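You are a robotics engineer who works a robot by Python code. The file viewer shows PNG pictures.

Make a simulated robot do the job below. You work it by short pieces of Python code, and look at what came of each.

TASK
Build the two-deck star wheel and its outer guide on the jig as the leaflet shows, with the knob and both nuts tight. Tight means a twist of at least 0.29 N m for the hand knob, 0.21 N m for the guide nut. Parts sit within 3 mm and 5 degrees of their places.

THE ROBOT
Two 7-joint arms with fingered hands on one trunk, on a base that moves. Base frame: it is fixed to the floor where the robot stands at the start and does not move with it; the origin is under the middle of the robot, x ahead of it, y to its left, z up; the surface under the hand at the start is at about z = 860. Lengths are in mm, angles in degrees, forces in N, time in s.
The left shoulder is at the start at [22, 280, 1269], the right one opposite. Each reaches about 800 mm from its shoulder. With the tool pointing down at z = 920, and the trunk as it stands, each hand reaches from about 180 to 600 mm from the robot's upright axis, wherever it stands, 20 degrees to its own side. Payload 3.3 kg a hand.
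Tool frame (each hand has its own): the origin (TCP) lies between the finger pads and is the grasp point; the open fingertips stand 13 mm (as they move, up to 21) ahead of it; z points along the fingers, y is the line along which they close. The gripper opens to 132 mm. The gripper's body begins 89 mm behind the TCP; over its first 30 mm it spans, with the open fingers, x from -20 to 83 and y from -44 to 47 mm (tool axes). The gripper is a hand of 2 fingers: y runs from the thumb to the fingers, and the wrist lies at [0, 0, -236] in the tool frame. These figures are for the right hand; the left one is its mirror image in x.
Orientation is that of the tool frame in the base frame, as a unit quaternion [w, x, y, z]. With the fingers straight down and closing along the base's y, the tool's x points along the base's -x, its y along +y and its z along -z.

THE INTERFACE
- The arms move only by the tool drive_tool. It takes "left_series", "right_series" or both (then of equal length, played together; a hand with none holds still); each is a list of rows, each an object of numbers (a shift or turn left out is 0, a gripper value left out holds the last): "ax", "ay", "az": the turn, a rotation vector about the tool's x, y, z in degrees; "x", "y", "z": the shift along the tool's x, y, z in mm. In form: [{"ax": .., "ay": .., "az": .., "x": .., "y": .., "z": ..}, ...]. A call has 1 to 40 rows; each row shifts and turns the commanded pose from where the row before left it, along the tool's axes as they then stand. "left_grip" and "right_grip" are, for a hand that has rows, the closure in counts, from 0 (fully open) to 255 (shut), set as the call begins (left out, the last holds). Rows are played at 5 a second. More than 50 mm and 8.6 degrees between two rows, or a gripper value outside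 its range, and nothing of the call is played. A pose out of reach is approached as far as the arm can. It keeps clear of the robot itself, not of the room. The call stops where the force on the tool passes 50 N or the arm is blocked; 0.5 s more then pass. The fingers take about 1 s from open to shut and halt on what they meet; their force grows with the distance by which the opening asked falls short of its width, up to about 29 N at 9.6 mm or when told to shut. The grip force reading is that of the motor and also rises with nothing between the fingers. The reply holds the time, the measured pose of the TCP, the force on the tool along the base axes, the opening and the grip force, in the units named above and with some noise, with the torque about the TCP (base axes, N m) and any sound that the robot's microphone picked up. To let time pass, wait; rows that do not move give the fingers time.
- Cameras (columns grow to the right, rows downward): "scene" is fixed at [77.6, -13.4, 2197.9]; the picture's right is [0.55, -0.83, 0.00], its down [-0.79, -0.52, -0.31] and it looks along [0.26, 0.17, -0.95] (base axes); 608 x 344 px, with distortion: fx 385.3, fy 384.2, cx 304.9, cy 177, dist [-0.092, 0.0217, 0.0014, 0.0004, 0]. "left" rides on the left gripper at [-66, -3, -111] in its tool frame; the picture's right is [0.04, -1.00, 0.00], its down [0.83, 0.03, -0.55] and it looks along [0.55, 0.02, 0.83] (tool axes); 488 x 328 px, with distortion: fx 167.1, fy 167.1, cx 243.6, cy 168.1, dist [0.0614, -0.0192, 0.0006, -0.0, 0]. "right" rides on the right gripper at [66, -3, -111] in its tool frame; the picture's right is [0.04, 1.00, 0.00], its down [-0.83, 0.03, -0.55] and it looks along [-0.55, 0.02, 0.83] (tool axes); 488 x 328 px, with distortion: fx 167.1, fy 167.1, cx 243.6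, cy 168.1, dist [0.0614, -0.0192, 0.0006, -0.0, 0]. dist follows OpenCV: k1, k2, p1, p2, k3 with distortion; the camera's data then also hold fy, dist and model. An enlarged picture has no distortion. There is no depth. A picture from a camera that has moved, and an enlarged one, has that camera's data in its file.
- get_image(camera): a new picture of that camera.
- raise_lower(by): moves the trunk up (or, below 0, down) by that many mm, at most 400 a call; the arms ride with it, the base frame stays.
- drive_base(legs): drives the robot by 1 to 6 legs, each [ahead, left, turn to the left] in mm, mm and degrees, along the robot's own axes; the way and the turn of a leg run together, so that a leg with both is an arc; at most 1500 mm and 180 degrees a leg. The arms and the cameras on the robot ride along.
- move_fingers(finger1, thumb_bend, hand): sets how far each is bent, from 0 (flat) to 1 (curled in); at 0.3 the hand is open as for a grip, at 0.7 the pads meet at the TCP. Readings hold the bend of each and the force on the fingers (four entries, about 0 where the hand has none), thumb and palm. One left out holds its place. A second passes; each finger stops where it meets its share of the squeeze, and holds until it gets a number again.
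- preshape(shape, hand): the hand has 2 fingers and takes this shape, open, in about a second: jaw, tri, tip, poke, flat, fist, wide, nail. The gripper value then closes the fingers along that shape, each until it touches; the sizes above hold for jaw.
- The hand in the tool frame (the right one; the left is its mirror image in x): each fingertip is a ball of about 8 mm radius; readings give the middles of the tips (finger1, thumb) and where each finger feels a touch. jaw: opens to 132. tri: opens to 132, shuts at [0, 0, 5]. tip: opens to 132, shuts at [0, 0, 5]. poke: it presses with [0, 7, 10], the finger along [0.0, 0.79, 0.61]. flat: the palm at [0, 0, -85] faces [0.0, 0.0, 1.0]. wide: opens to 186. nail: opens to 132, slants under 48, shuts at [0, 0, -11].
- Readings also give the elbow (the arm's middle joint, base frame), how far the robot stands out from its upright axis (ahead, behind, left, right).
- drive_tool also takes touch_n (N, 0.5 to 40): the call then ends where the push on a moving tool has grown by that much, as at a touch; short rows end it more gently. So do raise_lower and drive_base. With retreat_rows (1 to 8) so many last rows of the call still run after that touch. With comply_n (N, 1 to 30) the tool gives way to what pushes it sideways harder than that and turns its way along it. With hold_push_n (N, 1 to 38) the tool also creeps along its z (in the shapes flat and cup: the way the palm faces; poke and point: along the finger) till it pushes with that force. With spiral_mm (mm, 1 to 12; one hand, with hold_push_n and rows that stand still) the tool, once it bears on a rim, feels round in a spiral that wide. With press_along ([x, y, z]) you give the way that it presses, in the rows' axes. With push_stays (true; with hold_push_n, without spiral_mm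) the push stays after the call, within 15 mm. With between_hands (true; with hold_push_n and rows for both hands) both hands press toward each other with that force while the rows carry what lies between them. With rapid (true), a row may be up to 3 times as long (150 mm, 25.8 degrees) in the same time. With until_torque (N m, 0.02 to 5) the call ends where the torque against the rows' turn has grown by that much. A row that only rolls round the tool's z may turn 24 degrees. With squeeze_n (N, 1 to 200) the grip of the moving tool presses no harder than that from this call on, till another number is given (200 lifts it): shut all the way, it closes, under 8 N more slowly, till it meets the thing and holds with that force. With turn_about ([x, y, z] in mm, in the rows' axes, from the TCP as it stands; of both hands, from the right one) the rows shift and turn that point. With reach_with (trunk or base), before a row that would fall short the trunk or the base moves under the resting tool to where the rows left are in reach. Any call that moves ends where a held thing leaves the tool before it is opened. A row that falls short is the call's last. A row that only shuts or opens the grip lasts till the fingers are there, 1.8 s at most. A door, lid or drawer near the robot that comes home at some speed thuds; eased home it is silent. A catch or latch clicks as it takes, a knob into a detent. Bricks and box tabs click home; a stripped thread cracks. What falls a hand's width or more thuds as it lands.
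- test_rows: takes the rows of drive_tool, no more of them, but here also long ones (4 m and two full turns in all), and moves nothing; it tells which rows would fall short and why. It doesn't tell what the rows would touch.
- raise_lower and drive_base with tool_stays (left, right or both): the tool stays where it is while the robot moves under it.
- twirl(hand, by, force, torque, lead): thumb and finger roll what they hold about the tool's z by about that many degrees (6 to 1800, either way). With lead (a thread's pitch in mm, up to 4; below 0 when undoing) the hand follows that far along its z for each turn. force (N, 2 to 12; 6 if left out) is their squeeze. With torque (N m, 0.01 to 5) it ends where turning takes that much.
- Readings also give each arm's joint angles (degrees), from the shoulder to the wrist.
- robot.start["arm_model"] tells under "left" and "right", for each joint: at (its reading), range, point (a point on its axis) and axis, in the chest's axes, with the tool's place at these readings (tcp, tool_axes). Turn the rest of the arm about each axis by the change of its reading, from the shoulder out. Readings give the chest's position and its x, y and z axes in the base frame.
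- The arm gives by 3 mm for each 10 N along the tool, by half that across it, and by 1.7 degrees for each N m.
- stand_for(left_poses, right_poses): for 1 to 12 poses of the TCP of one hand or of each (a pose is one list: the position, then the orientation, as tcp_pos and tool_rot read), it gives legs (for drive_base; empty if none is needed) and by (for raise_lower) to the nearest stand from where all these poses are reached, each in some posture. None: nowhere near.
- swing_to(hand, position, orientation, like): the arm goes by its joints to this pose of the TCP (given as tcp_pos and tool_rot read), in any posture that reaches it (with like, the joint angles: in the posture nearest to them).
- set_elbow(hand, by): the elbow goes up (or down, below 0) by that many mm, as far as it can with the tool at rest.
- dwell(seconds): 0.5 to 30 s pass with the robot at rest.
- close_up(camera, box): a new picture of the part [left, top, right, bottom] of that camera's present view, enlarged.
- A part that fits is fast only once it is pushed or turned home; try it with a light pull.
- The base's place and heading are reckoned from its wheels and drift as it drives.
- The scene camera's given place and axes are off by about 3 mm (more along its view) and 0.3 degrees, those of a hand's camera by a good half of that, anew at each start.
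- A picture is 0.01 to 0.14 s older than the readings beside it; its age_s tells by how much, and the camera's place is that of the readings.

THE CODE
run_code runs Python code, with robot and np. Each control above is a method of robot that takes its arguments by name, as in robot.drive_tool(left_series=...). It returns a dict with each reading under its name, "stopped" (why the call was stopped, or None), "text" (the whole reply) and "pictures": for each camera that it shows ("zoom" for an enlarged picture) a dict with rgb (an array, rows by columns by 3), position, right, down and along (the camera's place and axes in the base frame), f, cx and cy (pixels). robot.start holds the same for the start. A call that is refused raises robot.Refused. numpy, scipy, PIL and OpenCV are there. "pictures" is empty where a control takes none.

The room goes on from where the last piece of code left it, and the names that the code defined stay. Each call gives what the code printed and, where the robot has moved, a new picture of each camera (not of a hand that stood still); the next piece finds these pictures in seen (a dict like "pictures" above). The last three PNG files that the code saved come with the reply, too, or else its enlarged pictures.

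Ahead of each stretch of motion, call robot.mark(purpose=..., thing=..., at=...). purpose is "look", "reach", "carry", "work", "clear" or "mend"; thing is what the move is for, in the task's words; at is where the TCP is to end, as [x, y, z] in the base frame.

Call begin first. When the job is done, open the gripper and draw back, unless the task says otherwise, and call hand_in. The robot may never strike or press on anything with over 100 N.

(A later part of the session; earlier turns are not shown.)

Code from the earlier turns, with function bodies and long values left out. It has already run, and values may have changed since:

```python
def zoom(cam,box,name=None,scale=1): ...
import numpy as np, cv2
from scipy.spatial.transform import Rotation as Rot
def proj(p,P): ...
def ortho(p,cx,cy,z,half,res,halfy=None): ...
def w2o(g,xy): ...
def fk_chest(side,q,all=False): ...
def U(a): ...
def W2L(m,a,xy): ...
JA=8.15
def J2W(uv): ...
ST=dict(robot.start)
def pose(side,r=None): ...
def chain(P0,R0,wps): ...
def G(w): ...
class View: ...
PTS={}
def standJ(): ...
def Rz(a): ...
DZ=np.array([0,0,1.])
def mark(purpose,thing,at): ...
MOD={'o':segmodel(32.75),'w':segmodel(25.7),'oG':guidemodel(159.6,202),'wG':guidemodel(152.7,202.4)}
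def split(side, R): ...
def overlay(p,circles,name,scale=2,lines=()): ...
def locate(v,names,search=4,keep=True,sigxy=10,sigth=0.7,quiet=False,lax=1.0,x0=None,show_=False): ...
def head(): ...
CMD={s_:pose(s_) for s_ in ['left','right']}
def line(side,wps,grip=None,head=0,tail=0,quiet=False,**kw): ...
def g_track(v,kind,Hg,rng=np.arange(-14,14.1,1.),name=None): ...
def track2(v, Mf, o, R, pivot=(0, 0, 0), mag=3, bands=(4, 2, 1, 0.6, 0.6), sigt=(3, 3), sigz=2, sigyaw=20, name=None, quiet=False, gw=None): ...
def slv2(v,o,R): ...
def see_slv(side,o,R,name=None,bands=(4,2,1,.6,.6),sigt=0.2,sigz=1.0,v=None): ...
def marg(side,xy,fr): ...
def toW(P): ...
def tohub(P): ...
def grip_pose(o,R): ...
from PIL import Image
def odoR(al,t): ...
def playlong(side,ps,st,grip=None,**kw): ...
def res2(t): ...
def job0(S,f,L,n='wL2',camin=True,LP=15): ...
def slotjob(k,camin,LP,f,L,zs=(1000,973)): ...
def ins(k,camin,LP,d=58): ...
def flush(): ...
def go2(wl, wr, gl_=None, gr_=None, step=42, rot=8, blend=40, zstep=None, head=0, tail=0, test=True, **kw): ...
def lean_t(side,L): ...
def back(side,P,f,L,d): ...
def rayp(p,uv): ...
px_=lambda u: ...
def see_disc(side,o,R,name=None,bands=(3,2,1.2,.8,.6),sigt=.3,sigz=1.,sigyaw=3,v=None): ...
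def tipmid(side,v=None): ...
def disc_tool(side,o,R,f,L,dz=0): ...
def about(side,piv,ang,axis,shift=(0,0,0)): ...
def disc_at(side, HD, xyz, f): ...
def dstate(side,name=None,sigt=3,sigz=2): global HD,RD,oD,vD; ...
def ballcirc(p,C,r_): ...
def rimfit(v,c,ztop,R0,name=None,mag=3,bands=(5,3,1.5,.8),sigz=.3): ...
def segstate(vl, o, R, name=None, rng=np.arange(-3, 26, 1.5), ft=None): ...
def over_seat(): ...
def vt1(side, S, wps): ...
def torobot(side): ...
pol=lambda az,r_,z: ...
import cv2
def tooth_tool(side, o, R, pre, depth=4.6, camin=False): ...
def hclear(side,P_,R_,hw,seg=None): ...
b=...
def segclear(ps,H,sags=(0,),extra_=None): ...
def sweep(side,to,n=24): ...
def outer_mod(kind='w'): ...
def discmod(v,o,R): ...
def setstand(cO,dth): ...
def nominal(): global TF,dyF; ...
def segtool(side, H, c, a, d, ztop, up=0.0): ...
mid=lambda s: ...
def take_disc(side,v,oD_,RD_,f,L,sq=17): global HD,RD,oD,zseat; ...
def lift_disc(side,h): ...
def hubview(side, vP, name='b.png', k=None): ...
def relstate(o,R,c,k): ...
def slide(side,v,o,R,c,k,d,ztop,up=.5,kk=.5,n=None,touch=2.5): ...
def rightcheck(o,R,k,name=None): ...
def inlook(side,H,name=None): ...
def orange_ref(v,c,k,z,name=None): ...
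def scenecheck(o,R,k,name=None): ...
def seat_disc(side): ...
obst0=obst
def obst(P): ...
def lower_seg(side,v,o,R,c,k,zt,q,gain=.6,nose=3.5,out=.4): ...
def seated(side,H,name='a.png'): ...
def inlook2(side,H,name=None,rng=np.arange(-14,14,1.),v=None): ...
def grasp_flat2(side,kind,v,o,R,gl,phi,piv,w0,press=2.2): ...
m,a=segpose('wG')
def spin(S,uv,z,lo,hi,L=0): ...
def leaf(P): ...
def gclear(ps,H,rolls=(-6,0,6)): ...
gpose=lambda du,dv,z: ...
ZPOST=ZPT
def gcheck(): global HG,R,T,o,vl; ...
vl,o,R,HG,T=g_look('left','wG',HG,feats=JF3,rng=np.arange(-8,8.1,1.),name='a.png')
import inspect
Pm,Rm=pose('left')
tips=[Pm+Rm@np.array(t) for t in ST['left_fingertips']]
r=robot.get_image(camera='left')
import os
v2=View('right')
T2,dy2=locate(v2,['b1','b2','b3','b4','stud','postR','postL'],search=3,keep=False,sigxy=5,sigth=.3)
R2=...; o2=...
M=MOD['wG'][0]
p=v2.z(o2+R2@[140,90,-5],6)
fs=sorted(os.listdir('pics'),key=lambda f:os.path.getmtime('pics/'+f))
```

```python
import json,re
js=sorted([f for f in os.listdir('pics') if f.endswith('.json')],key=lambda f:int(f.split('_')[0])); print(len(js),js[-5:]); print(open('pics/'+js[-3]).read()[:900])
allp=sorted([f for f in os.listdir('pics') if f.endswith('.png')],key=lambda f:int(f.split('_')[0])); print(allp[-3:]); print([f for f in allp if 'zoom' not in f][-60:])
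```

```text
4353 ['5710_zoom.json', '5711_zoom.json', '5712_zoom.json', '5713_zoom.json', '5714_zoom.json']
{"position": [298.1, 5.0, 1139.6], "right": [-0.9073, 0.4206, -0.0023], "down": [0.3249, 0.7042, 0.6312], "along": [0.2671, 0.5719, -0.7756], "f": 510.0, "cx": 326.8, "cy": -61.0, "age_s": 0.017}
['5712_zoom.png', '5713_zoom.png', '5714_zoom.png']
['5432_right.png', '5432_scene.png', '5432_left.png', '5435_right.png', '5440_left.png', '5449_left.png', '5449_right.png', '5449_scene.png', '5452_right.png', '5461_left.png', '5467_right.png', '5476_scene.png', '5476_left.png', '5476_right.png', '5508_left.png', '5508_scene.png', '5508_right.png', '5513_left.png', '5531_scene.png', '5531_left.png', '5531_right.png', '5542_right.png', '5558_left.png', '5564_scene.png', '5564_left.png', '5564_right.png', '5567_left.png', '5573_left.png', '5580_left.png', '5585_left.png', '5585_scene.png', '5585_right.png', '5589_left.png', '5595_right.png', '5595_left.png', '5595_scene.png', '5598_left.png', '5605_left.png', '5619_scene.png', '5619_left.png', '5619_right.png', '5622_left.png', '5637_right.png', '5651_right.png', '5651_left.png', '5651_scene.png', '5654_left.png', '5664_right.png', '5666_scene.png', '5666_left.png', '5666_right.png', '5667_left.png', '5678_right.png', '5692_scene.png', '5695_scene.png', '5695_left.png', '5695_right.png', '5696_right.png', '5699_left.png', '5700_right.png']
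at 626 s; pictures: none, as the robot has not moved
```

```python
def loadp(f):
    d=json.load(open('pics/'+f.replace('.png','.json'))); d={k:(np.array(x,float) if isinstance(x,list) else x) for k,x in d.items()}; d['rgb']=np.array(Image.open('pics/'+f).convert('RGB')); return d
c=[]
for f in allp:
    n=int(f.split('_')[0])
    if n<5500 or 'zoom' not in f: continue
    d=loadp(f)
    for nm,TT in(('postR',T2 if d['position'][1]<150 else T),('postL',T2 if d['position'][1]<150 else T)):
        Q=TT(PTS[nm])-8*DZ; q=proj(d,Q[None])[0]
        if 30<q[0]<d['rgb'].shape[1]-30 and 30<q[1]<d['rgb'].shape[0]-30 and (Q-d['position'])@d['along']>0: c.append((f,nm,q.round(),round(d['f']/np.linalg.norm(Q-d['position']),1),d['position']))
for x in c: print(x)
```

```text
('5518_zoom.png', 'postR', array([249., 156.]), np.float64(3.9), array([ 453.8,  377.6, 1144.3]))
('5521_zoom.png', 'postR', array([238., 151.]), np.float64(3.9), array([ 453.8,  377.6, 1144.3]))
('5526_zoom.png', 'postR', array([238., 151.]), np.float64(3.9), array([ 453.8,  377.6, 1144.3]))
('5529_zoom.png', 'postR', array([238., 151.]), np.float64(3.9), array([ 453.8,  377.6, 1144.3]))
('5530_zoom.png', 'postR', array([420., 115.]), np.float64(0.9), array([  77.7,  -13.4, 2197.9]))
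('5530_zoom.png', 'postL', array([271.,  50.]), np.float64(0.9), array([  77.7,  -13.4, 2197.9]))
('5536_zoom.png', 'postR', array([238., 151.]), np.float64(3.9), array([ 453.8,  377.6, 1144.3]))
('5537_zoom.png', 'postL', array([237., 177.]), np.float64(5.9), array([ 453.8,  377.6, 1144.3]))
('5540_zoom.png', 'postR', array([238., 151.]), np.float64(3.9), array([ 453.8,  377.6, 1144.3]))
('5541_zoom.png', 'postL', array([237., 177.]), np.float64(5.9), array([ 453.8,  377.6, 1144.3]))
('5548_zoom.png', 'postR', array([266., 140.]), np.float64(3.2), array([ 298.1,    7. , 1139.5]))
('5549_zoom.png', 'postL', array([256., 143.]), np.float64(2.3), array([ 298.1,    7. , 1139.5]))
('5553_zoom.png', 'postR', array([250., 141.]), np.float64(3.2), array([ 298.1,    7. , 1139.5]))
('5554_zoom.png', 'postL', array([244., 144.]), np.float64(2.3), array([ 298.1,    7. , 1139.5]))
('5590_zoom.png', 'postL', array([227., 297.]), np.float64(0.5), array([ 454.3,  671.5, 1066. ]))
('5599_zoom.png', 'postR', array([231., 274.]), np.float64(0.4), array([ 470.6,  558. , 1122.7]))
('5599_zoom.png', 'postL', array([226., 215.]), np.float64(0.7), array([ 470.6,  558. , 1122.7]))
('5600_zoom.png', 'postL', array([258., 147.]), np.float64(2.1), array([ 470.6,  558. , 1122.7]))
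('5606_zoom.png', 'postR', array([223., 210.]), np.float64(0.8), array([ 500.1,  360.2, 1111.6]))
('5607_zoom.png', 'postR', array([249., 129.]), np.float64(2.3), array([ 500.1,  360.2, 1111.6]))
('5608_zoom.png', 'postL', array([278.,  41.]), np.float64(3.6), array([ 500.1,  360.2, 1111.6]))
('5613_zoom.png', 'postR', array([251., 146.]), np.float64(4.6), array([ 500.1,  360.2, 1111.6]))
('5614_zoom.png', 'postL', array([267.,  81.]), np.float64(7.2), array([ 500.1,  360.2, 1111.6]))
('5617_zoom.png', 'postR', array([250., 145.]), np.float64(4.6), array([ 500.1,  360.2, 1111.6]))
('5618_zoom.png', 'postL', array([264.,  81.]), np.float64(7.2), array([ 500.1,  360.2, 1111.6]))
('5623_zoom.png', 'postR', array([226., 214.]), np.float64(0.8), array([ 498.2,  361.5, 1103.4]))
('5624_zoom.png', 'postR', array([258., 146.]), np.float64(2.3), array([ 498.2,  361.5, 1103.4]))
('5625_zoom.png', 'postL', array([275.,  35.]), np.float64(3.8), array([ 498.2,  361.5, 1103.4]))
('5630_zoom.png', 'postR', array([249., 142.]), np.float64(4.7), array([ 498.2,  361.5, 1103.4]))
('5631_zoom.png', 'postL', array([264.,  70.]), np.float64(7.7), array([ 498.2,  361.5, 1103.4]))
('5634_zoom.png', 'postR', array([249., 139.]), np.float64(4.6), array([ 498.2,  361.5, 1103.4]))
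('5635_zoom.png', 'postL', array([265.,  70.]), np.float64(7.7), array([ 498.2,  361.5, 1103.4]))
('5636_zoom.png', 'postL', array([261.,  59.]), np.float64(6.4), array([ 498.2,  361.5, 1103.4]))
('5643_zoom.png', 'postR', array([256., 144.]), np.float64(3.2), array([ 298.3,    5.3, 1139.7]))
('5644_zoom.png', 'postL', array([249., 146.]), np.float64(2.3), array([ 298.3,    5.3, 1139.7]))
('5648_zoom.png', 'postL', array([247., 145.]), np.float64(2.3), array([ 298.3,    5.3, 1139.7]))
('5649_zoom.png', 'postR', array([144.,  69.]), np.float64(1.6), array([ 298.3,    5.3, 1139.7]))
('5649_zoom.png', 'postL', array([323., 188.]), np.float64(1.2), array([ 298.3,    5.3, 1139.7]))
('5650_zoom.png', 'postR', array([256., 145.]), np.float64(3.2), array([ 298.3,    5.3, 1139.7]))
('5655_zoom.png', 'postR', array([225., 226.]), np.float64(0.8), array([ 497.9,  361.5, 1085.8]))
('5656_zoom.png', 'postR', array([253., 181.]), np.float64(2.5), array([ 497.9,  361.5, 1085.8]))
('5661_zoom.png', 'postR', array([258., 139.]), np.float64(4.9), array([ 497.9,  361.5, 1085.8]))
('5665_zoom.png', 'postR', array([247., 148.]), np.float64(2.1), array([ 298.1,    4.9, 1139.5]))
('5668_zoom.png', 'postR', array([225., 226.]), np.float64(0.8), array([ 497.9,  361.5, 1085.8]))
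('5669_zoom.png', 'postR', array([253., 182.]), np.float64(2.5), array([ 497.9,  361.5, 1085.8]))
('5674_zoom.png', 'postR', array([258., 139.]), np.float64(4.9), array([ 497.9,  361.5, 1085.8]))
('5677_zoom.png', 'postL', array([278.,  38.]), np.float64(7.3), array([ 497.9,  361.5, 1085.8]))
('5684_zoom.png', 'postR', array([256., 144.]), np.float64(3.2), array([ 298.1,    4.9, 1139.5]))
('5685_zoom.png', 'postL', array([248., 146.]), np.float64(2.3), array([ 298.1,    4.9, 1139.5]))
('5689_zoom.png', 'postR', array([251., 145.]), np.float64(3.2), array([ 298.1,    4.9, 1139.5]))
('5690_zoom.png', 'postR', array([142.,  93.]), np.float64(1.6), array([ 298.1,    4.9, 1139.5]))
('5690_zoom.png', 'postL', array([320., 212.]), np.float64(1.2), array([ 298.1,    4.9, 1139.5]))
('5691_zoom.png', 'postR', array([251., 146.]), np.float64(3.2), array([ 298.1,    4.9, 1139.5]))
('5697_zoom.png', 'postR', array([87., 69.]), np.float64(2.1), array([ 298.1,    5. , 1139.6]))
('5697_zoom.png', 'postL', array([324., 226.]), np.float64(1.6), array([ 298.1,    5. , 1139.6]))
('5698_zoom.png', 'postR', array([170.,  38.]), np.float64(2.1), array([ 298.1,    5. , 1139.6]))
('5698_zoom.png', 'postL', array([408., 196.]), np.float64(1.6), array([ 298.1,    5. , 1139.6]))
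('5706_zoom.png', 'postR', array([255., 144.]), np.float64(3.2), array([ 298.1,    5. , 1139.6]))
('5707_zoom.png', 'postL', array([248., 146.]), np.float64(2.3), array([ 298.1,    5. , 1139.6]))
('5711_zoom.png', 'postL', array([244., 145.]), np.float64(2.3), array([ 298.1,    5. , 1139.6]))
('5712_zoom.png', 'postR', array([142.,  93.]), np.float64(1.6), array([ 298.1,    5. , 1139.6]))
('5712_zoom.png', 'postL', array([320., 211.]), np.float64(1.2), array([ 298.1,    5. , 1139.6]))
('5713_zoom.png', 'postR', array([205., 176.]), np.float64(2.6), array([ 298.1,    5. , 1139.6]))
('5714_zoom.png', 'postL', array([206., 175.]), np.float64(2.3), array([ 298.1,    5. , 1139.6]))
at 626 s; pictures: none, as the robot has not moved
```

```python
def mosaic(fs,name,cols=3):
    ims=[Image.open('pics/'+f).convert('RGB').resize((488,328)) for f in fs]; n=len(ims); rows=(n+cols-1)//cols
    M_=Image.new('RGB',(488*cols,328*rows))
    for i,im in enumerate(ims): M_.paste(im,(488*(i%cols),328*(i//cols)))
    M_.save(name)
mosaic(['5553_zoom.png','5650_zoom.png','5706_zoom.png','5554_zoom.png','5648_zoom.png','5707_zoom.png'],'a.png')
mosaic(['5540_zoom.png','5541_zoom.png','5634_zoom.png','5635_zoom.png','5674_zoom.png','5677_zoom.png'],'b.png')
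```

```text
at 626 s; pictures: a.png, b.png
```

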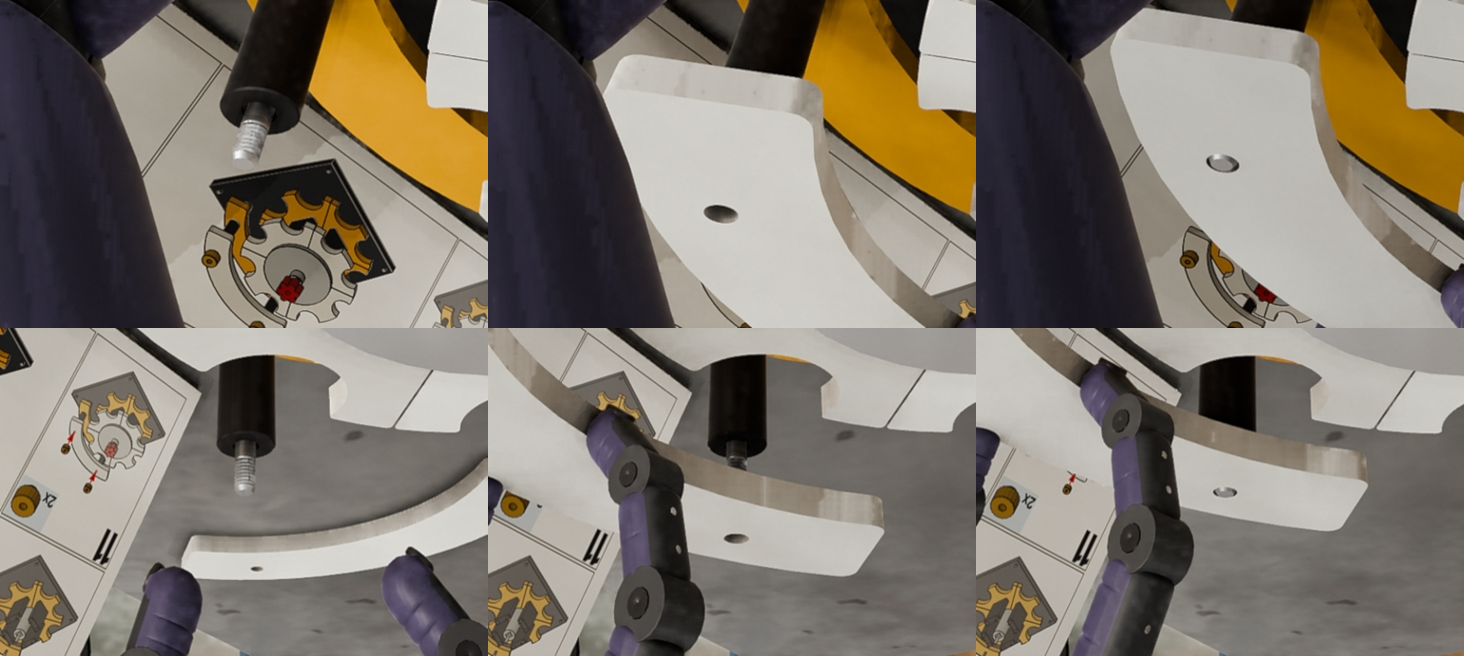

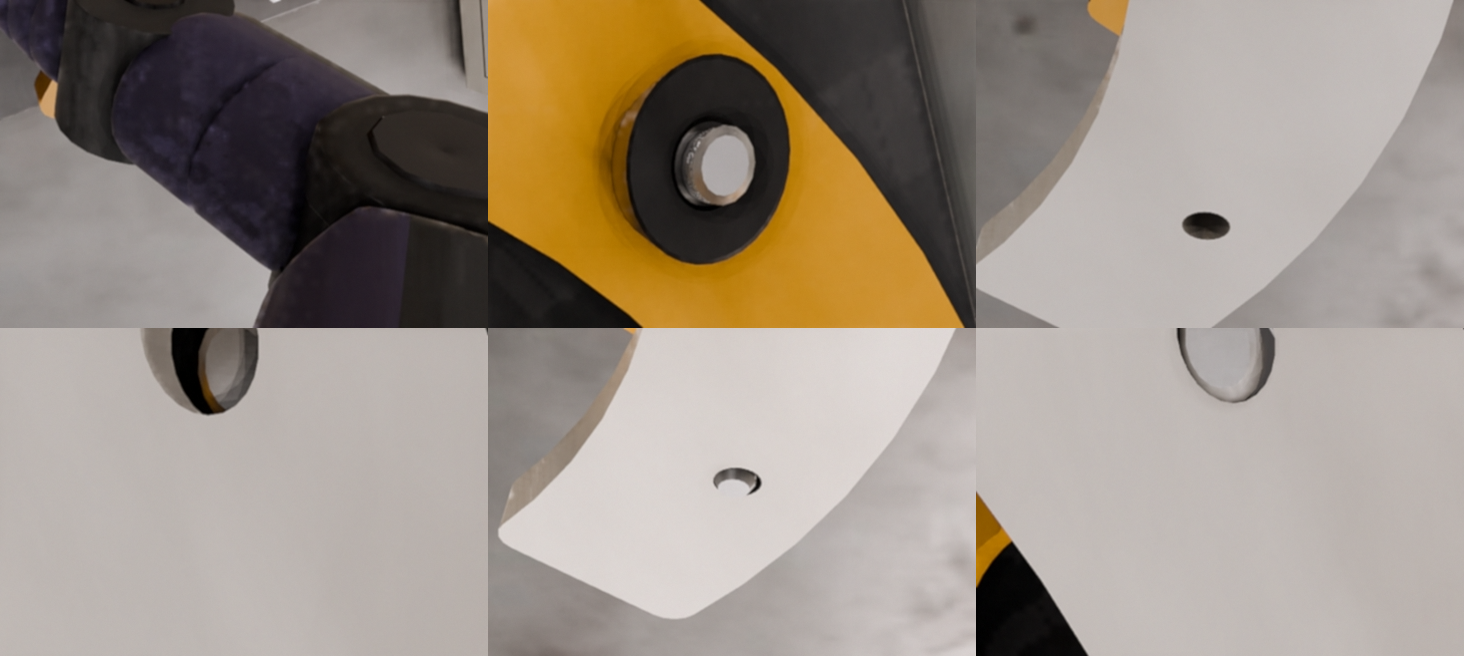

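```python
vl=View('left'); ol,Rl,HG=g_track(vl,'wG',HG,np.arange(-3,3.1,1.))
def crop(v,Q,half=9,mag=6,out=480):
    p=v.z(Q,mag); q=proj(p,Q[None])[0]; s=p['f']/((Q-p['position'])@p['along'])*half
    im=Image.fromarray(p['rgb']).transform((out,out),Image.EXTENT,(q[0]+.5-s,q[1]+.5-s,q[0]+.5+s,q[1]+.5+s),Image.BICUBIC)
    return p,im,(lambda X:(proj(p,X)-q+s)/(2*s)*out)
def topview(v,Q,half=8,out=480,mag=6,gain=1.0):
    # rectified onto the level plane through Q; right=+u, up=+v of the jig
    p=v.z(Q,mag); a=head() if False else None
    eu=np.r_[U(8.3),0]; ev=np.r_[U(98.3),0]; g=(np.arange(out)+.5)/out*2*half-half
    X=Q+g[None,:,None]*eu-g[:,None,None]*ev; q=proj(p,X.reshape(-1,3)).reshape(out,out,2).astype(np.float32)
    return cv2.remap(np.clip(p['rgb']*gain,0,255).astype(np.uint8),q[...,0],q[...,1],cv2.INTER_CUBIC)
ims=[]
for v_,o_,R_ in((vl,ol,Rl),(v2,o2,R2)):
    row=[]
    for s_ in(1,-1):
        Q=o_+R_@[157.6,91*s_,0]; im=topview(v_,Q).copy(); d=v_.p['position']-Q; print(v_.cam,s_,'per mm of height, shift u,v',-(Rz(-8.3)@d)[:2]/d[2])
        for r_ in(4.47,3): cv2.circle(im,(240,240),int(r_*30),(0,255,0),1)
        row.append(im)
    ims.append(np.hstack(row))
Image.fromarray(np.vstack(ims)).save('a.png')
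```

```text
roll 1.0
track: inliers ['41/72', '57/70', '10/20', '51/70'] rms 0.067 off [-0.15 -0.07 -0.47 -0.49] pivot [506.05 289.53 975.99] yaw 8.25 tilt [0.75 0.09]
grip [0.34 1.96 2.57] [3.54 0.33]
left 1 per mm of height, shift u,v [-0.21  0.11]
left -1 per mm of height, shift u,v [-0.21 -1.53]
right 1 per mm of height, shift u,v [1.39 2.05]
right -1 per mm of height, shift u,v [1.39 0.93]
at 626 s; pictures: a.png
```

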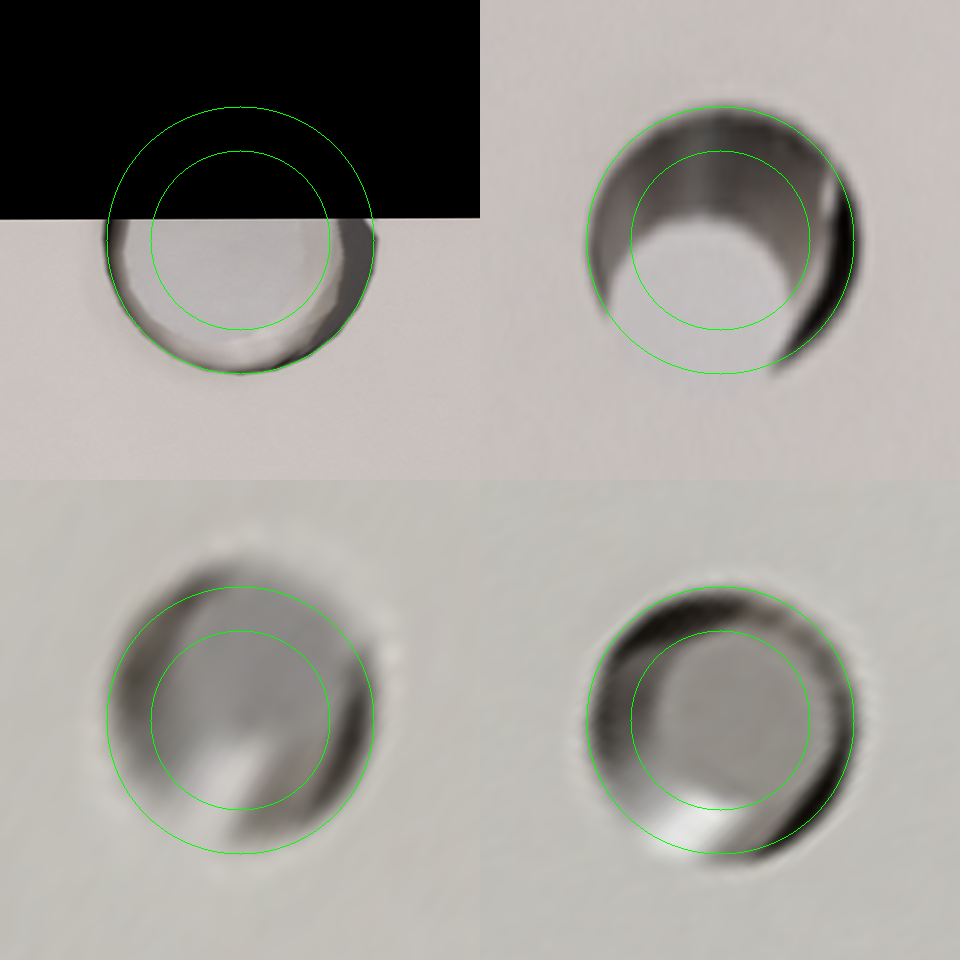

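```python
Pc,Rc=CMD['left']; mark('work','white guide',Pc+[-.5,-.7,-6.5])
dn=Rc.T@-DZ
r=line('left',[(Pc+[-0.8,-1.15,0],Rc,5)],tail=8,hold_push_n=3.5,press_along=[float(x) for x in dn])
vl=View('left'); ol,Rl,HG=g_track(vl,'wG',HG,np.arange(-3,3.1,1.))
v2=View('right'); o2,R2=track2(v2,lambda *a_:MOD['wG'],o2+[0,0,ol[2]-o[2]],R2,pivot=(157.6,-91,0),sigt=(.5,.5),sigz=3,sigyaw=.5,bands=(4,3,2,1.2,.8,.6))
a=v2.z(o2+R2@[157.6,-91,0],6); b=v2.z(o2+R2@[157.6,91,0],6); Image.fromarray(np.hstack([a['rgb'],b['rgb']])).save('a.png')
```

```text
Traceback (most recent call last):
  File "code299", line 3, in <module>
    r=line('left',[(Pc+[-0.8,-1.15,0],Rc,5)],tail=8,hold_push_n=3.5,press_along=[float(x) for x in dn])
  File "code71", line 35, in line
    r=play(side,[dict(x=0.)]*head+chain(P0,R0,ps)+[dict(x=0.)]*tail,grip,**kw)
                                  ~~~~~^^^^^^^^^^
  File "code19", line 4, in chain
    for P,R in wps: rows.append(row(P0,R0,P,R)); P0,R0=np.asarray(P,float),R
                                ~~~^^^^^^^^^^^
TypeError: 'list' object is not callable
at 626 s; pictures: none, as the robot has not moved
```

```python
def row(P0,R0,P,R):
    s=R0.T@(np.asarray(P,float)-P0); w=np.degrees(Rot.from_matrix(R0.T@R).as_rotvec())
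    return dict(x=float(s[0]),y=float(s[1]),z=float(s[2]),ax=float(w[0]),ay=float(w[1]),az=float(w[2]))
import types,dis
def gnames(code):
    s={i.argval for i in dis.get_instructions(code) if i.opname=='LOAD_GLOBAL'}
    for c_ in code.co_consts:
        if isinstance(c_,types.CodeType): s|=gnames(c_)
    return s
def users(names):
    out={}
    for k,f in list(globals().items()):
        fs_=[f] if isinstance(f,types.FunctionType) else [m for m in vars(f).values() if isinstance(m,types.FunctionType)] if isinstance(f,type) and f.__module__==View.__module__ else []
        for g_ in fs_:
            if g_.__globals__ is globals():
                for n_ in gnames(g_.__code__)&set(names): out.setdefault(n_,[]).append(k)
    return out
print(users(['row','c','js','fs','ims','d','crop','a','b','M','p','q','im','n','f','Q','tips','Pm','Rm','allp','mosaic','loadp','topview','nm','TT','x','r_','s_','v_','o_','R_','dn','ol','Rl']))
print(chain(*CMD['left'],[(CMD['left'][0]+[0,0,-1],CMD['left'][1])]))
```

```text
{'row': ['chain'], 'mosaic': ['track', 'seam_check']}
[{'x': -0.06081225942859489, 'y': -0.01862666774267981, 'z': 0.997975408691013, 'ax': 0.0, 'ay': 0.0, 'az': 0.0}]
at 626 s; pictures: none, as the robot has not moved
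```

```python
import linecache,ast
def finddef(name):
    out=[]
    for k,e in list(linecache.cache.items()):
        if k.startswith('code') and len(e)==4:
            src=''.join(e[2])
            if 'def '+name+'(' in src:
                for nd in ast.parse(src).body:
                    if isinstance(nd,ast.FunctionDef) and nd.name==name: out.append((k,ast.get_source_segment(src,nd)))
    return out
for nm_ in('row','mosaic','crop'):
    for k,s_ in finddef(nm_): print(k,s_[:400])
fd=finddef('mosaic')
if len(fd)>1: exec(fd[-2][1])
```

```text
code17 def row(P0,R0,P1,R1):
    d=R0.T@(np.asarray(P1)-P0); a=np.degrees(Rot.from_matrix(R0.T@R1).as_rotvec())
    return dict(x=float(d[0]),y=float(d[1]),z=float(d[2]),ax=float(a[0]),ay=float(a[1]),az=float(a[2]))
code300 def row(P0,R0,P,R):
    s=R0.T@(np.asarray(P,float)-P0); w=np.degrees(Rot.from_matrix(R0.T@R).as_rotvec())
    return dict(x=float(s[0]),y=float(s[1]),z=float(s[2]),ax=float(w[0]),ay=float(w[1]),az=float(w[2]))
code6 def mosaic(ts,cx,cy,z,half,res,halfy=None):
    acc=None
    for t in ts:
        img,ok,g=ortho(t,cx,cy,z,half,res,halfy)
        if acc is None: acc=np.zeros(img.shape); W=np.zeros(ok.shape)
        acc+=img*ok[...,None]; W+=ok
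    return (acc/np.maximum(W,1)[...,None]).astype(np.uint8),g
code7 def mosaic(ts,cx,cy,z,half,res,halfy=None):
    acc=None
    for t in ts:
        img,ok,g=ortho(t,cx,cy,z,half,res,halfy)
        if acc is None: acc=np.zeros(img.shape); W=np.zeros(ok.shape)
        acc+=img*ok[...,None]; W+=ok
    return (acc/np.maximum(W,1)[...,None]).astype(np.uint8),g
code297 def mosaic(fs,name,cols=3):
    ims=[Image.open('pics/'+f).convert('RGB').resize((488,328)) for f in fs]; n=len(ims); rows=(n+cols-1)//cols
    M_=Image.new('RGB',(488*cols,328*rows))
    for i,im in enumerate(ims): M_.paste(im,(488*(i%cols),328*(i//cols)))
    M_.save(name)
code298 def crop(v,Q,half=9,mag=6,out=480):
    p=v.z(Q,mag); q=proj(p,Q[None])[0]; s=p['f']/((Q-p['position'])@p['along'])*half
    im=Image.fromarray(p['rgb']).transform((out,out),Image.EXTENT,(q[0]+.5-s,q[1]+.5-s,q[0]+.5+s,q[1]+.5+s),Image.BICUBIC)
    return p,im,(lambda X:(proj(p,X)-q+s)/(2*s)*out)
at 626 s; pictures: none, as the robot has not moved
```

```python
Pc,Rc=CMD['left']; mark('work','white guide',Pc+[-.5,-.7,-6.5])
dn=Rc.T@-DZ
r=line('left',[(Pc+[-0.8,-1.15,0],Rc,5)],tail=8,hold_push_n=3.5,press_along=[float(x) for x in dn])
vl=View('left'); ol,Rl,HG=g_track(vl,'wG',HG,np.arange(-3,3.1,1.))
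v2=View('right'); o2,R2=track2(v2,lambda *a_:MOD['wG'],o2+[0,0,ol[2]-o[2]],R2,pivot=(157.6,-91,0),sigt=(.5,.5),sigz=3,sigyaw=.5,bands=(4,3,2,1.2,.8,.6))
pa=v2.z(o2+R2@[157.6,-91,0],6); pb=v2.z(o2+R2@[157.6,91,0],6); Image.fromarray(np.hstack([pa['rgb'],pb['rgb']])).save('a.png')
```

```text
t628.4 left [505.6 289.7 972.8] phi 101.00 tilt [-0.47 -3.62] F [0.8, -1.0, 1.4] T [0.0, -0.02, -0.02] w 45.0 g 29.0 
    J [87.7, 2.9, -113.9, 43.3, -67.7, 17.2, -14.7] tips [[0.0, 31.5, 4.1], [-1.1, -27.6, 4.5]] stop: None {}
    err [0. 0. 0.] fingers [27.7 28.6] [0.16, 0.08, 0.43] []
roll 0.0
track: inliers ['36/72', '53/70', '9/20', '51/70'] rms 0.070 off [-0.22 -0.03 -0.38 -0.57] pivot [504.18 289.11 970.77] yaw 8.34 tilt [0.97 0.16]
grip [-0.28  1.72  2.14] [3.56 0.13]
track2 ['51/72:-0.09', '59/70:-0.02', '16/20:-0.06', '57/70:-0.00'] pivot [499.69 188.83 970.74] yaw 8.44 tilt [1.   0.09]
at 628 s; pictures: scene, left, a.png
```

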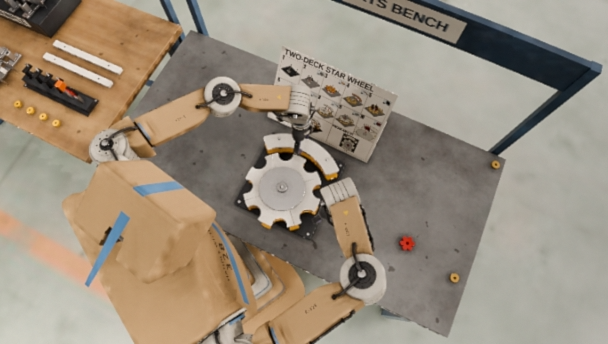

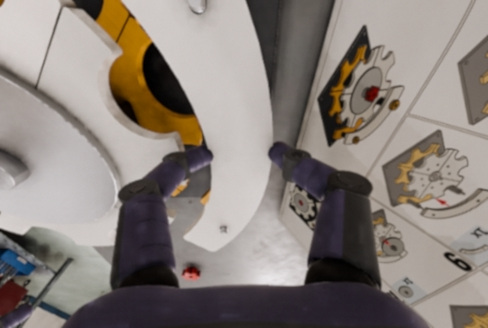

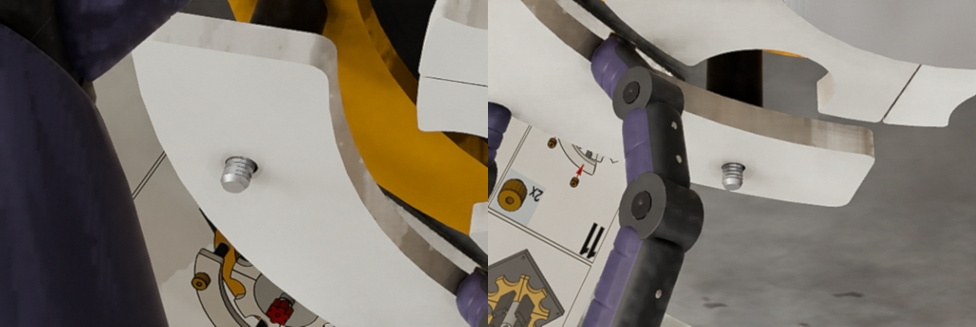

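```python
Pc,Rc=CMD['left']; mark('clear','white guide',Pc+85*DZ)
print(G(55))
r=line('left',[(Pc+[0,0,0.0],Rc,3),(Pc+[0,0,4.],Rc,1),(Pc+[0,0,14.],Rc,1),(Pc+[0,0,34.],Rc,1),(Pc+[0,0,60.],Rc,1),(Pc+[0,0,78.],Rc,1),(Pc+[0,0,85.],Rc,1)],grip=G(56))
v2=View('right'); o2,R2=track2(v2,lambda *a_:MOD['wG'],o2,R2,pivot=(157.6,-91,0),sigt=(1,1),sigz=3,sigyaw=.5,bands=(2,1.2,.8,.6))
vl=View('left'); ol,Rl=track2(vl,lambda *a_:MOD['wG'],ol,Rl,pivot=(157.6,91,0),sigt=(1,1),sigz=3,sigyaw=.5,bands=(4,3,2,1.2,.8,.6))
pa=v2.z(o2+R2@[157.6,-91,0],6); pb=v2.z(o2+R2@[157.6,91,0],6); Image.fromarray(np.hstack([pa['rgb'],pb['rgb']])).save('a.png')
```

```text
149.0
t631.3 left [ 505.4  290.1 1055.8] phi 101.00 tilt [-0.47 -3.62] F [0.0, -0.4, 0.2] T [0.01, 0.0, 0.0] w 55.8 g 0.2 
    J [99.2, 5.7, -114.4, 53.0, -72.7, 22.7, -9.9] tips [[0.7, 36.2, 4.5], [0.8, -36.3, 3.9]] stop: None {}
    err [-0.45  0.7  -2.07] fingers [0. 0.]  []
track2 ['46/72:-0.17', '70/70:-0.00', '18/20:-0.03', '67/70:-0.02'] pivot [499.64 189.14 970.56] yaw 8.50 tilt [ 0.1  -0.06]
track2 ['68/72:-0.02', '68/70:-0.02', '10/20:-0.02', '58/70:-0.02'] pivot [471.7  366.77 969.16] yaw 8.39 tilt [0.44 0.18]
at 631 s; pictures: scene, left, a.png
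```

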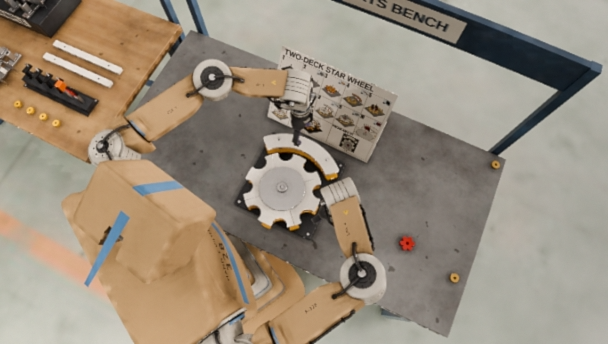

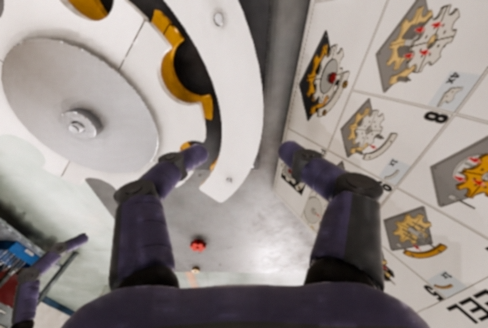

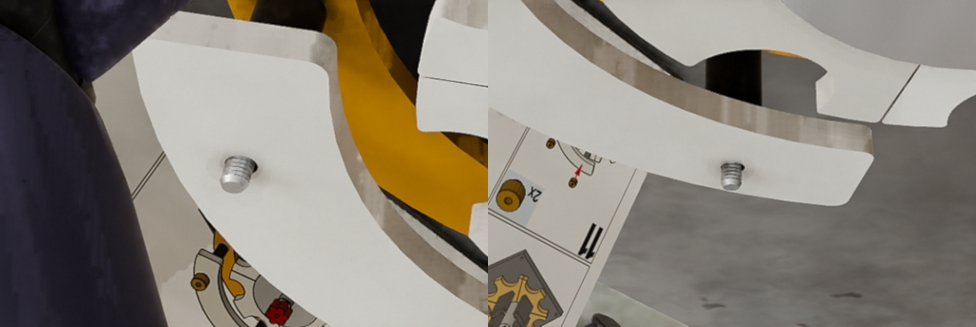

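```python
print(standJ(),robot.start['arm_model']['right'])
p1=zoom('left',[290,20,488,328]); p2=zoom('right',[100,130,260,240]); p3=zoom('scene',[265,35,405,170])
Image.fromarray(p1['rgb']).rotate(90,expand=True).resize((1000,int(1000*p1['rgb'].shape[1]/p1['rgb'].shape[0]))).save('a.png')
Image.fromarray(p3['rgb']).resize((1216,int(1216*p3['rgb'].shape[0]/p3['rgb'].shape[1]))).save('b.png')
```

```text
[-346.2    98.37  -28.31] {'at': [130.24, -9.71, -89.28, 88.81, -83.69, 39.0, 101.02], 'range': [[-66.0, 170.0], [-23.0, 147.0], [-147.0, 147.0], [2.0, 144.0], [-84.0, 84.0], [-115.0, 115.0], [-172.0, 172.0]], 'point': [[16.7, -216.8, 0.5], [16.7, -282.8, 0.3], [82.2, -268.2, 56.2], [231.4, -206.2, 183.7], [228.8, -6.1, 185.1], [273.3, 2.5, 130.7], [274.1, 2.7, 75.7]], 'axis': [[0.0, -1.0, -0.002], [0.648, 0.0016, -0.7617], [0.7507, 0.1674, 0.639], [-0.6463, -0.0139, 0.7629], [0.7534, 0.1469, 0.6409], [-0.1913, 0.9815, -0.0002], [0.0147, 0.0027, -0.9999]], 'slides': [False, False, False, False, False, False, False], 'tcp': [276.8, 3.2, -105.6], 'tool_axes': [[-0.9999, 0.0, -0.0147], [-0.0001, 1.0, 0.0027], [0.0147, 0.0027, -0.9999]]}
at 631 s; pictures: a.png, b.png
```

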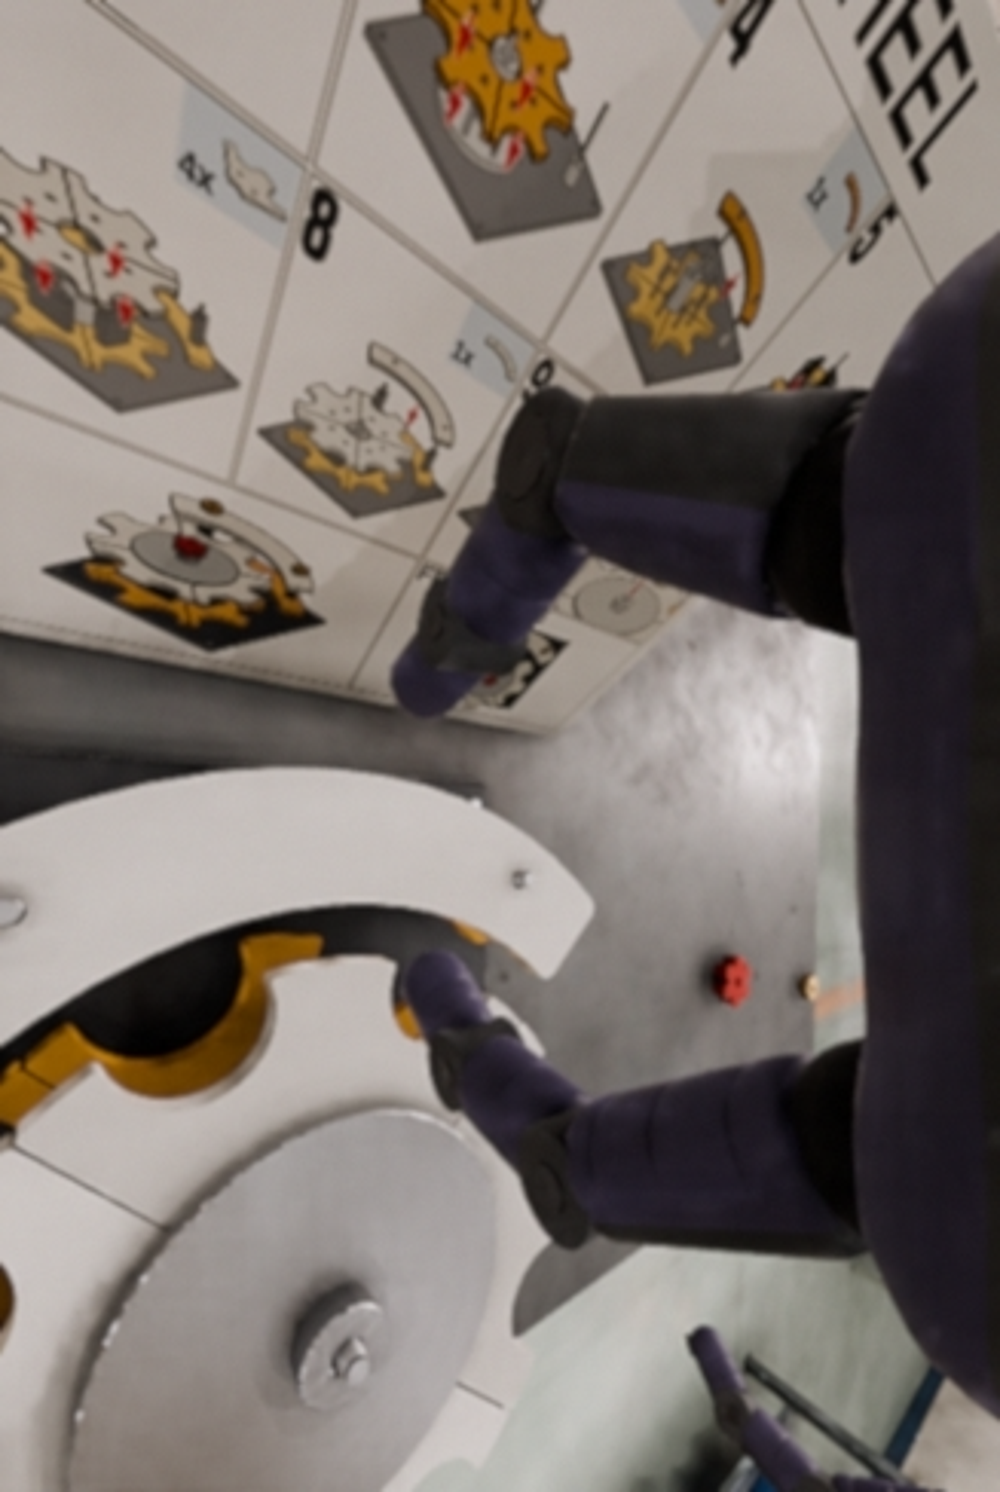

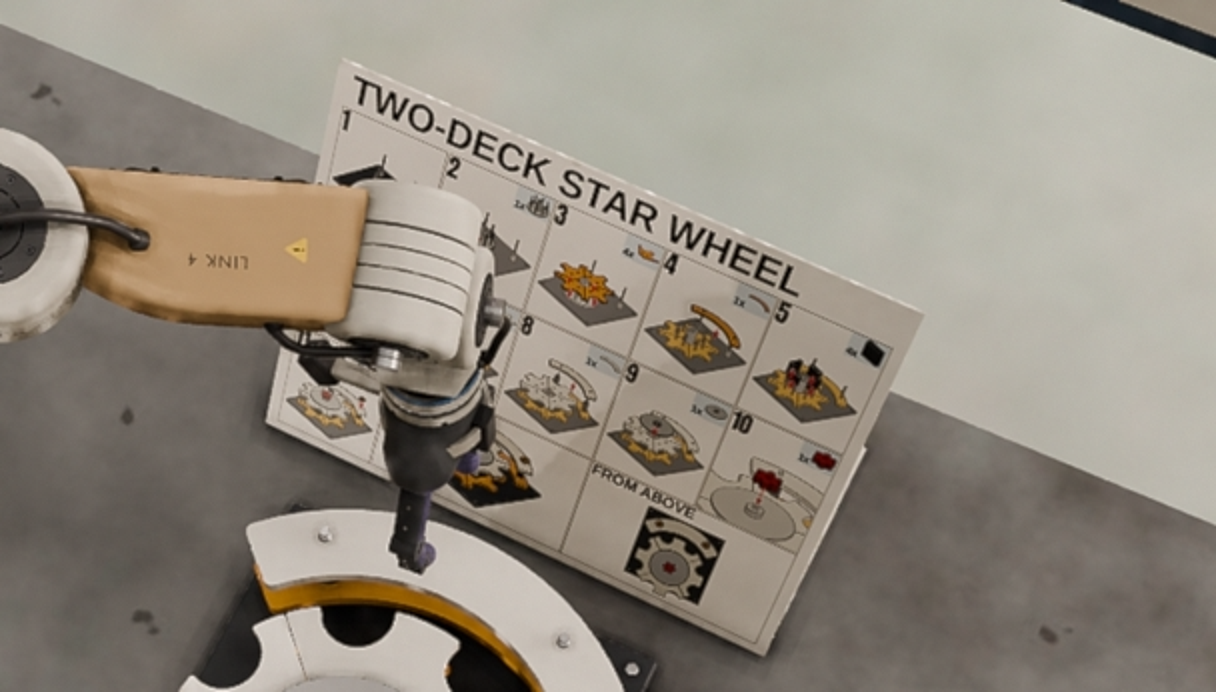

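```python
print(users(['FK7','IK7','AM','best_ik']), [n for n in('FK7','IK7','AM','best_ik') if n in globals()])
AM=robot.start['arm_model']['right']; AMq=np.array(AM['at']); AMr=np.array(AM['range']); AMp=np.array(AM['point']); AMa=np.array(AM['axis']); AMa/=np.linalg.norm(AMa,axis=1,keepdims=True)
def FK7(q,jac=False):
    Rr=np.eye(3); t=np.zeros(3); ax=[];pt=[]
    for i in range(7):
        a_=Rr@AMa[i]; p_=Rr@AMp[i]+t; ax.append(a_); pt.append(p_); D=Rot.from_rotvec(a_*np.radians(q[i]-AMq[i])).as_matrix(); Rr=D@Rr; t=D@(t-p_)+p_
    P=Rr@np.array(AM['tcp'])+t; Rt=Rr@np.array(AM['tool_axes']).T
    if jac: ax=np.array(ax); pt=np.array(pt); return P,Rt,np.vstack([np.cross(ax,P-pt).T,ax.T*200])*np.pi/180,pt
    return P,Rt
Cc=np.array(ST['chest position']); Ca=np.array(ST['chest axes']).T
P_,R_=FK7(ST['right_joint angles']); print(Cc+Ca@P_,pose('right')[0],(Ca@R_-pose('right')[1]).round(3), W2L(np.array(ST['robot x, y, heading'][:2]),head(),Cc[:2]),Cc[2])
def IK7(P,Rt,q0,it=60):
    # chest frame; roll about the tool's z left free; stays off the limits
    q=np.array(q0,float); mid=AMr.mean(1); hw=np.ptp(AMr,axis=1)/2
    for k in range(it):
        p_,r_,J,pt=FK7(q,True); J=J[:5].copy() if False else J
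        e=np.r_[P-p_,200*np.cross(r_[:,2],Rt[:,2])]; Pz=np.eye(6); Pz[3:,3:]-=np.outer(r_[:,2],r_[:,2]); J=Pz@J
        u=(q-mid)/hw; g=-np.sign(u)*np.abs(u)**7*6*(k<it-12); Jp=J.T@np.linalg.inv(J@J.T+0.3*np.eye(6))
        dq=Jp@e+(np.eye(7)-Jp@J)@g; dq*=min(1,12/np.abs(dq).max()); q=np.clip(q+dq,AMr[:,0]+2,AMr[:,1]-2)
    p_,r_,J,pt=FK7(q,True); err=np.linalg.norm(P-p_)+200*np.linalg.norm(np.cross(r_[:,2],Rt[:,2])); m=np.minimum(q-AMr[:,0],AMr[:,1]-q)[:6]
    return q,err,m.min(),pt[3]
def best_ik(S,uv,z,cz=1357,lean=0):
    xy=W2L(np.array(S[:2],float),S[2],np.array(uv,float)); P=np.r_[xy[0]-6,xy[1],z-cz]; d=xy-[22,-280]; d/=np.linalg.norm(d); Rt=np.eye(3); Rt[:,2]=np.r_[d*np.sin(np.radians(lean)),-np.cos(np.radians(lean))]
    return IK7(P,Rt,[96.8,8.6,-105.5,84.0,-70.6,8.6,0])
KN=(30,-459);N1=(-9,-654);N2=(452,-663);PR=(156.4,-91.5);PL=(156.6,90.3)
for S_ in [(-345,-70,32),(-345,-100,25),(-345,-150,35),(-345,-150,20),(-345,-200,40),(-345,-60,20)]:
    print(S_,' '.join('%s e%.0f m%.0f |'%(n,*best_ik(S_,uv,z)[1:3]) for n,uv,z in[('KN',KN,880),('KNhi',KN,1030),('hub',(0,0),1005),('hubhi',(0,0),1040),('N1',N1,872),('N1hi',N1,1000),('PR',PR,985),('PRhi',PR,1015),('PL',PL,985),('PLhi',PL,1015)]))
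```

```text
{'AM': ['fk_chest']} ['AM']
[ 328.14   74.61 1036.  ] [ 331.68   74.47 1035.2 ] [[-0.  0.  0.]
 [ 0.  0.  0.]
 [-0. -0.  0.]] [ 6.18 -0.29] 1359.1
(-345, -70, 32) KN e0 m32 | KNhi e0 m12 | hub e0 m18 | hubhi e0 m19 | N1 e0 m12 | N1hi e0 m19 | PR e0 m16 | PRhi e0 m15 | PL e0 m4 | PLhi e0 m9 |
(-345, -100, 25) KN e0 m32 | KNhi e0 m2 | hub e0 m18 | hubhi e0 m18 | N1 e0 m30 | N1hi e0 m22 | PR e0 m16 | PRhi e0 m15 | PL e180 m2 | PLhi e174 m2 |
(-345, -150, 35) KN e0 m23 | KNhi e11 m2 | hub e0 m18 | hubhi e0 m18 | N1 e0 m7 | N1hi e0 m13 | PR e0 m16 | PRhi e0 m15 | PL e205 m2 | PLhi e197 m2 |
(-345, -150, 20) KN e0 m27 | KNhi e0 m3 | hub e3 m2 | hubhi e0 m2 | N1 e0 m40 | N1hi e0 m16 | PR e0 m11 | PRhi e0 m13 | PL e187 m2 | PLhi e189 m2 |
(-345, -200, 40) KN e0 m18 | KNhi e56 m2 | hub e0 m17 | hubhi e0 m17 | N1 e0 m4 | N1hi e0 m7 | PR e0 m16 | PRhi e0 m15 | PL e243 m2 | PLhi e244 m2 |
(-345, -60, 20) KN e0 m35 | KNhi e22 m2 | hub e0 m18 | hubhi e0 m19 | N1 e0 m37 | N1hi e0 m18 | PR e0 m16 | PRhi e0 m15 | PL e146 m2 | PLhi e137 m2 |
at 631 s; pictures: none, as the robot has not moved
```

```python
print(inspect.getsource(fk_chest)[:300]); AMR=dict(AM); AM=robot.start['arm_model']
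exec(finddef('FK7')[-1][1].replace("AM['","AMR['"))
W_=[('KN',KN,878),('KNhi',KN,960),('hub',(0,0),1005),('N1',N1,872),('N1hi',N1,940),('PL',PL,982),('PLhi',PL,1015)]
for cz in(1359,1389):
  for v0 in(-30,-60,-90):
    for ps_ in(24,30,36,42):
        S_=(-345,v0,ps_); out=[]
        for n,uv,z in W_:
            q,e,m,el=best_ik(S_,uv,z,cz); out.append('%s %s'%(n,'%3.0f'%m if e<1 else '  X'))
        print(cz,S_,' '.join(out))
```

```text
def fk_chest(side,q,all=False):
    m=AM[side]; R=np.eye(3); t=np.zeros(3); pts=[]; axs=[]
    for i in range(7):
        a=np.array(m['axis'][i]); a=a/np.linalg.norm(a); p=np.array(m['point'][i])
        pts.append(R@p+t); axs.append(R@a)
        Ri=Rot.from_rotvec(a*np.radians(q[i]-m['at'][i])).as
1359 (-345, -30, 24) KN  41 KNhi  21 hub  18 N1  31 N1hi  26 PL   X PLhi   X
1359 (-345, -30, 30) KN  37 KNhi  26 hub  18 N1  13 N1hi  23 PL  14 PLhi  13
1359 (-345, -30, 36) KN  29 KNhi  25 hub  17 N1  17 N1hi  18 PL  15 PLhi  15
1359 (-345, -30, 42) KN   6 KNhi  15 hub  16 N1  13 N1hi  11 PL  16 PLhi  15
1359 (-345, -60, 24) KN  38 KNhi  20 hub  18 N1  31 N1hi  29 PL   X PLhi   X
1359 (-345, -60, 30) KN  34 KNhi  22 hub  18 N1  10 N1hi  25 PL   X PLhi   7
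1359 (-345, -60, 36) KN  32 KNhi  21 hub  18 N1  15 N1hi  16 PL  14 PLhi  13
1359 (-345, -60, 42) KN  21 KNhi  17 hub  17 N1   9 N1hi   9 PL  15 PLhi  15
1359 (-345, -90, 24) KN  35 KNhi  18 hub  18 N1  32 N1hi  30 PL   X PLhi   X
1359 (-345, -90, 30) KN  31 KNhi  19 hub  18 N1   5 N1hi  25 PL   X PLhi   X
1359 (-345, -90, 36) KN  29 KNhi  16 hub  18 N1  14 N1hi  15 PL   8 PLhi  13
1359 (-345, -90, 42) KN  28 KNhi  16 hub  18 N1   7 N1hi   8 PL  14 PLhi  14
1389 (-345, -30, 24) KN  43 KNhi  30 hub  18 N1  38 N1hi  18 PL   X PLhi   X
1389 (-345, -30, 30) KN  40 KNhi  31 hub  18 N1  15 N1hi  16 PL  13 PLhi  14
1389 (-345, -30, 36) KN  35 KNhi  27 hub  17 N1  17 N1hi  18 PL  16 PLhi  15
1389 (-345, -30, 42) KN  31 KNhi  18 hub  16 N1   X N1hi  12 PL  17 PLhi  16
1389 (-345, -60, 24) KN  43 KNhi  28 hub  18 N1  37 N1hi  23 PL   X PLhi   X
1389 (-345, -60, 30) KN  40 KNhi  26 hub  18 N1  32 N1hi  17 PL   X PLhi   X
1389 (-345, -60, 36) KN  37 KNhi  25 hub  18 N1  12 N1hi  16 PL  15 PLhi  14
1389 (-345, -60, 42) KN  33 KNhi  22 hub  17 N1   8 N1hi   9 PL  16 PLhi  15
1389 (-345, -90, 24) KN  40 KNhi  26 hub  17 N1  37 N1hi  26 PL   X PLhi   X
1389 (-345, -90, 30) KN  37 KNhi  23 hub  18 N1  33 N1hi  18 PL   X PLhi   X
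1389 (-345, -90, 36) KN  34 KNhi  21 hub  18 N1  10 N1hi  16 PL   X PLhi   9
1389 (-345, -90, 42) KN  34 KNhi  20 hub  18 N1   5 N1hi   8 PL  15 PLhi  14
at 631 s; pictures: none, as the robot has not moved
```

```python
sv=View('scene'); Qk=np.r_[J2W(KN),884.6]
pk=sv.z(Qk,6)
img_,ok_,g_=ortho(pk,Qk[0],Qk[1],884.6,45,0.15); Image.fromarray(img_).save('a.png')
red=(img_[...,0].astype(float)-img_[...,1])>50; yy,xx=np.nonzero(red)
c0_=w2o(g_,Qk[None,:2])[0]; ex_=w2o(g_,Qk[None,:2]+[1,0])[0]-c0_; ey_=w2o(g_,Qk[None,:2]+[0,1])[0]-c0_
XY=np.linalg.solve(np.stack([ex_,ey_],1),(np.stack([xx,yy],1)-c0_).T).T; cc_=XY.mean(0); zc=(XY-cc_)@[1,1j]; m6=(zc**6).mean()
KA=np.degrees(np.angle(m6))/6; print('centre offset',cc_,'lobe direction (world)',KA,'max r',np.percentile(np.abs(zc),99.5))
S1=(-345,-25,33)
xyK=W2L(np.array(S1[:2],float),S1[2],np.array(KN,float)); print('knob in robot frame',xyK)
for k in range(6):
    fj=KA-JA+60*k   # camera over a lobe => fingers (90 deg off) in the valleys
    print(round(fj),marg('right',xyK,fj-S1[2]))
P0_,R0_=pose('right'); xy0=W2L(np.array(ST['robot x, y, heading'][:2]),head(),P0_[:2]); print('now',xy0,marg('right',xy0,split('right',R0_)[0]-head()),split('right',R0_),head(),ST['right_joint angles'])
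print(vt1('right',S1,spin(S1,(0,0),1005,-155,155)))
```

```text
centre offset [-2.56  0.83] lobe direction (world) -1.0132950835124832 max r 26.851934533184515
knob in robot frame [  78.13 -568.22]
-9 (np.float64(154.22087438128364), np.float64(-78.98021183099512), np.float64(293.6369705179099))
51 (np.float64(-145.77912561871636), np.float64(-78.98021183099512), np.float64(293.6369705179099))
111 (np.float64(-85.77912561871638), np.float64(-78.98021183099512), np.float64(293.6369705179099))
171 (np.float64(-25.779125618716364), np.float64(-78.98021183099512), np.float64(293.6369705179099))
231 (np.float64(34.220874381283636), np.float64(-78.98021183099512), np.float64(293.6369705179099))
291 (np.float64(94.22087438128364), np.float64(-78.98021183099512), np.float64(293.6369705179099))
now [413.3  -92.96] (np.float64(0.6288469451620529), np.float64(25.548077159717966), np.float64(433.70681612459015)) (np.float64(-117.14903731526098), array([-0.1 , -5.56])) -20.1 [96.6, 8.6, -105.6, 83.9, -70.5, 8.4, -6.6]
('ok', 0, 21, 302)
at 631 s; pictures: scene, a.png
```

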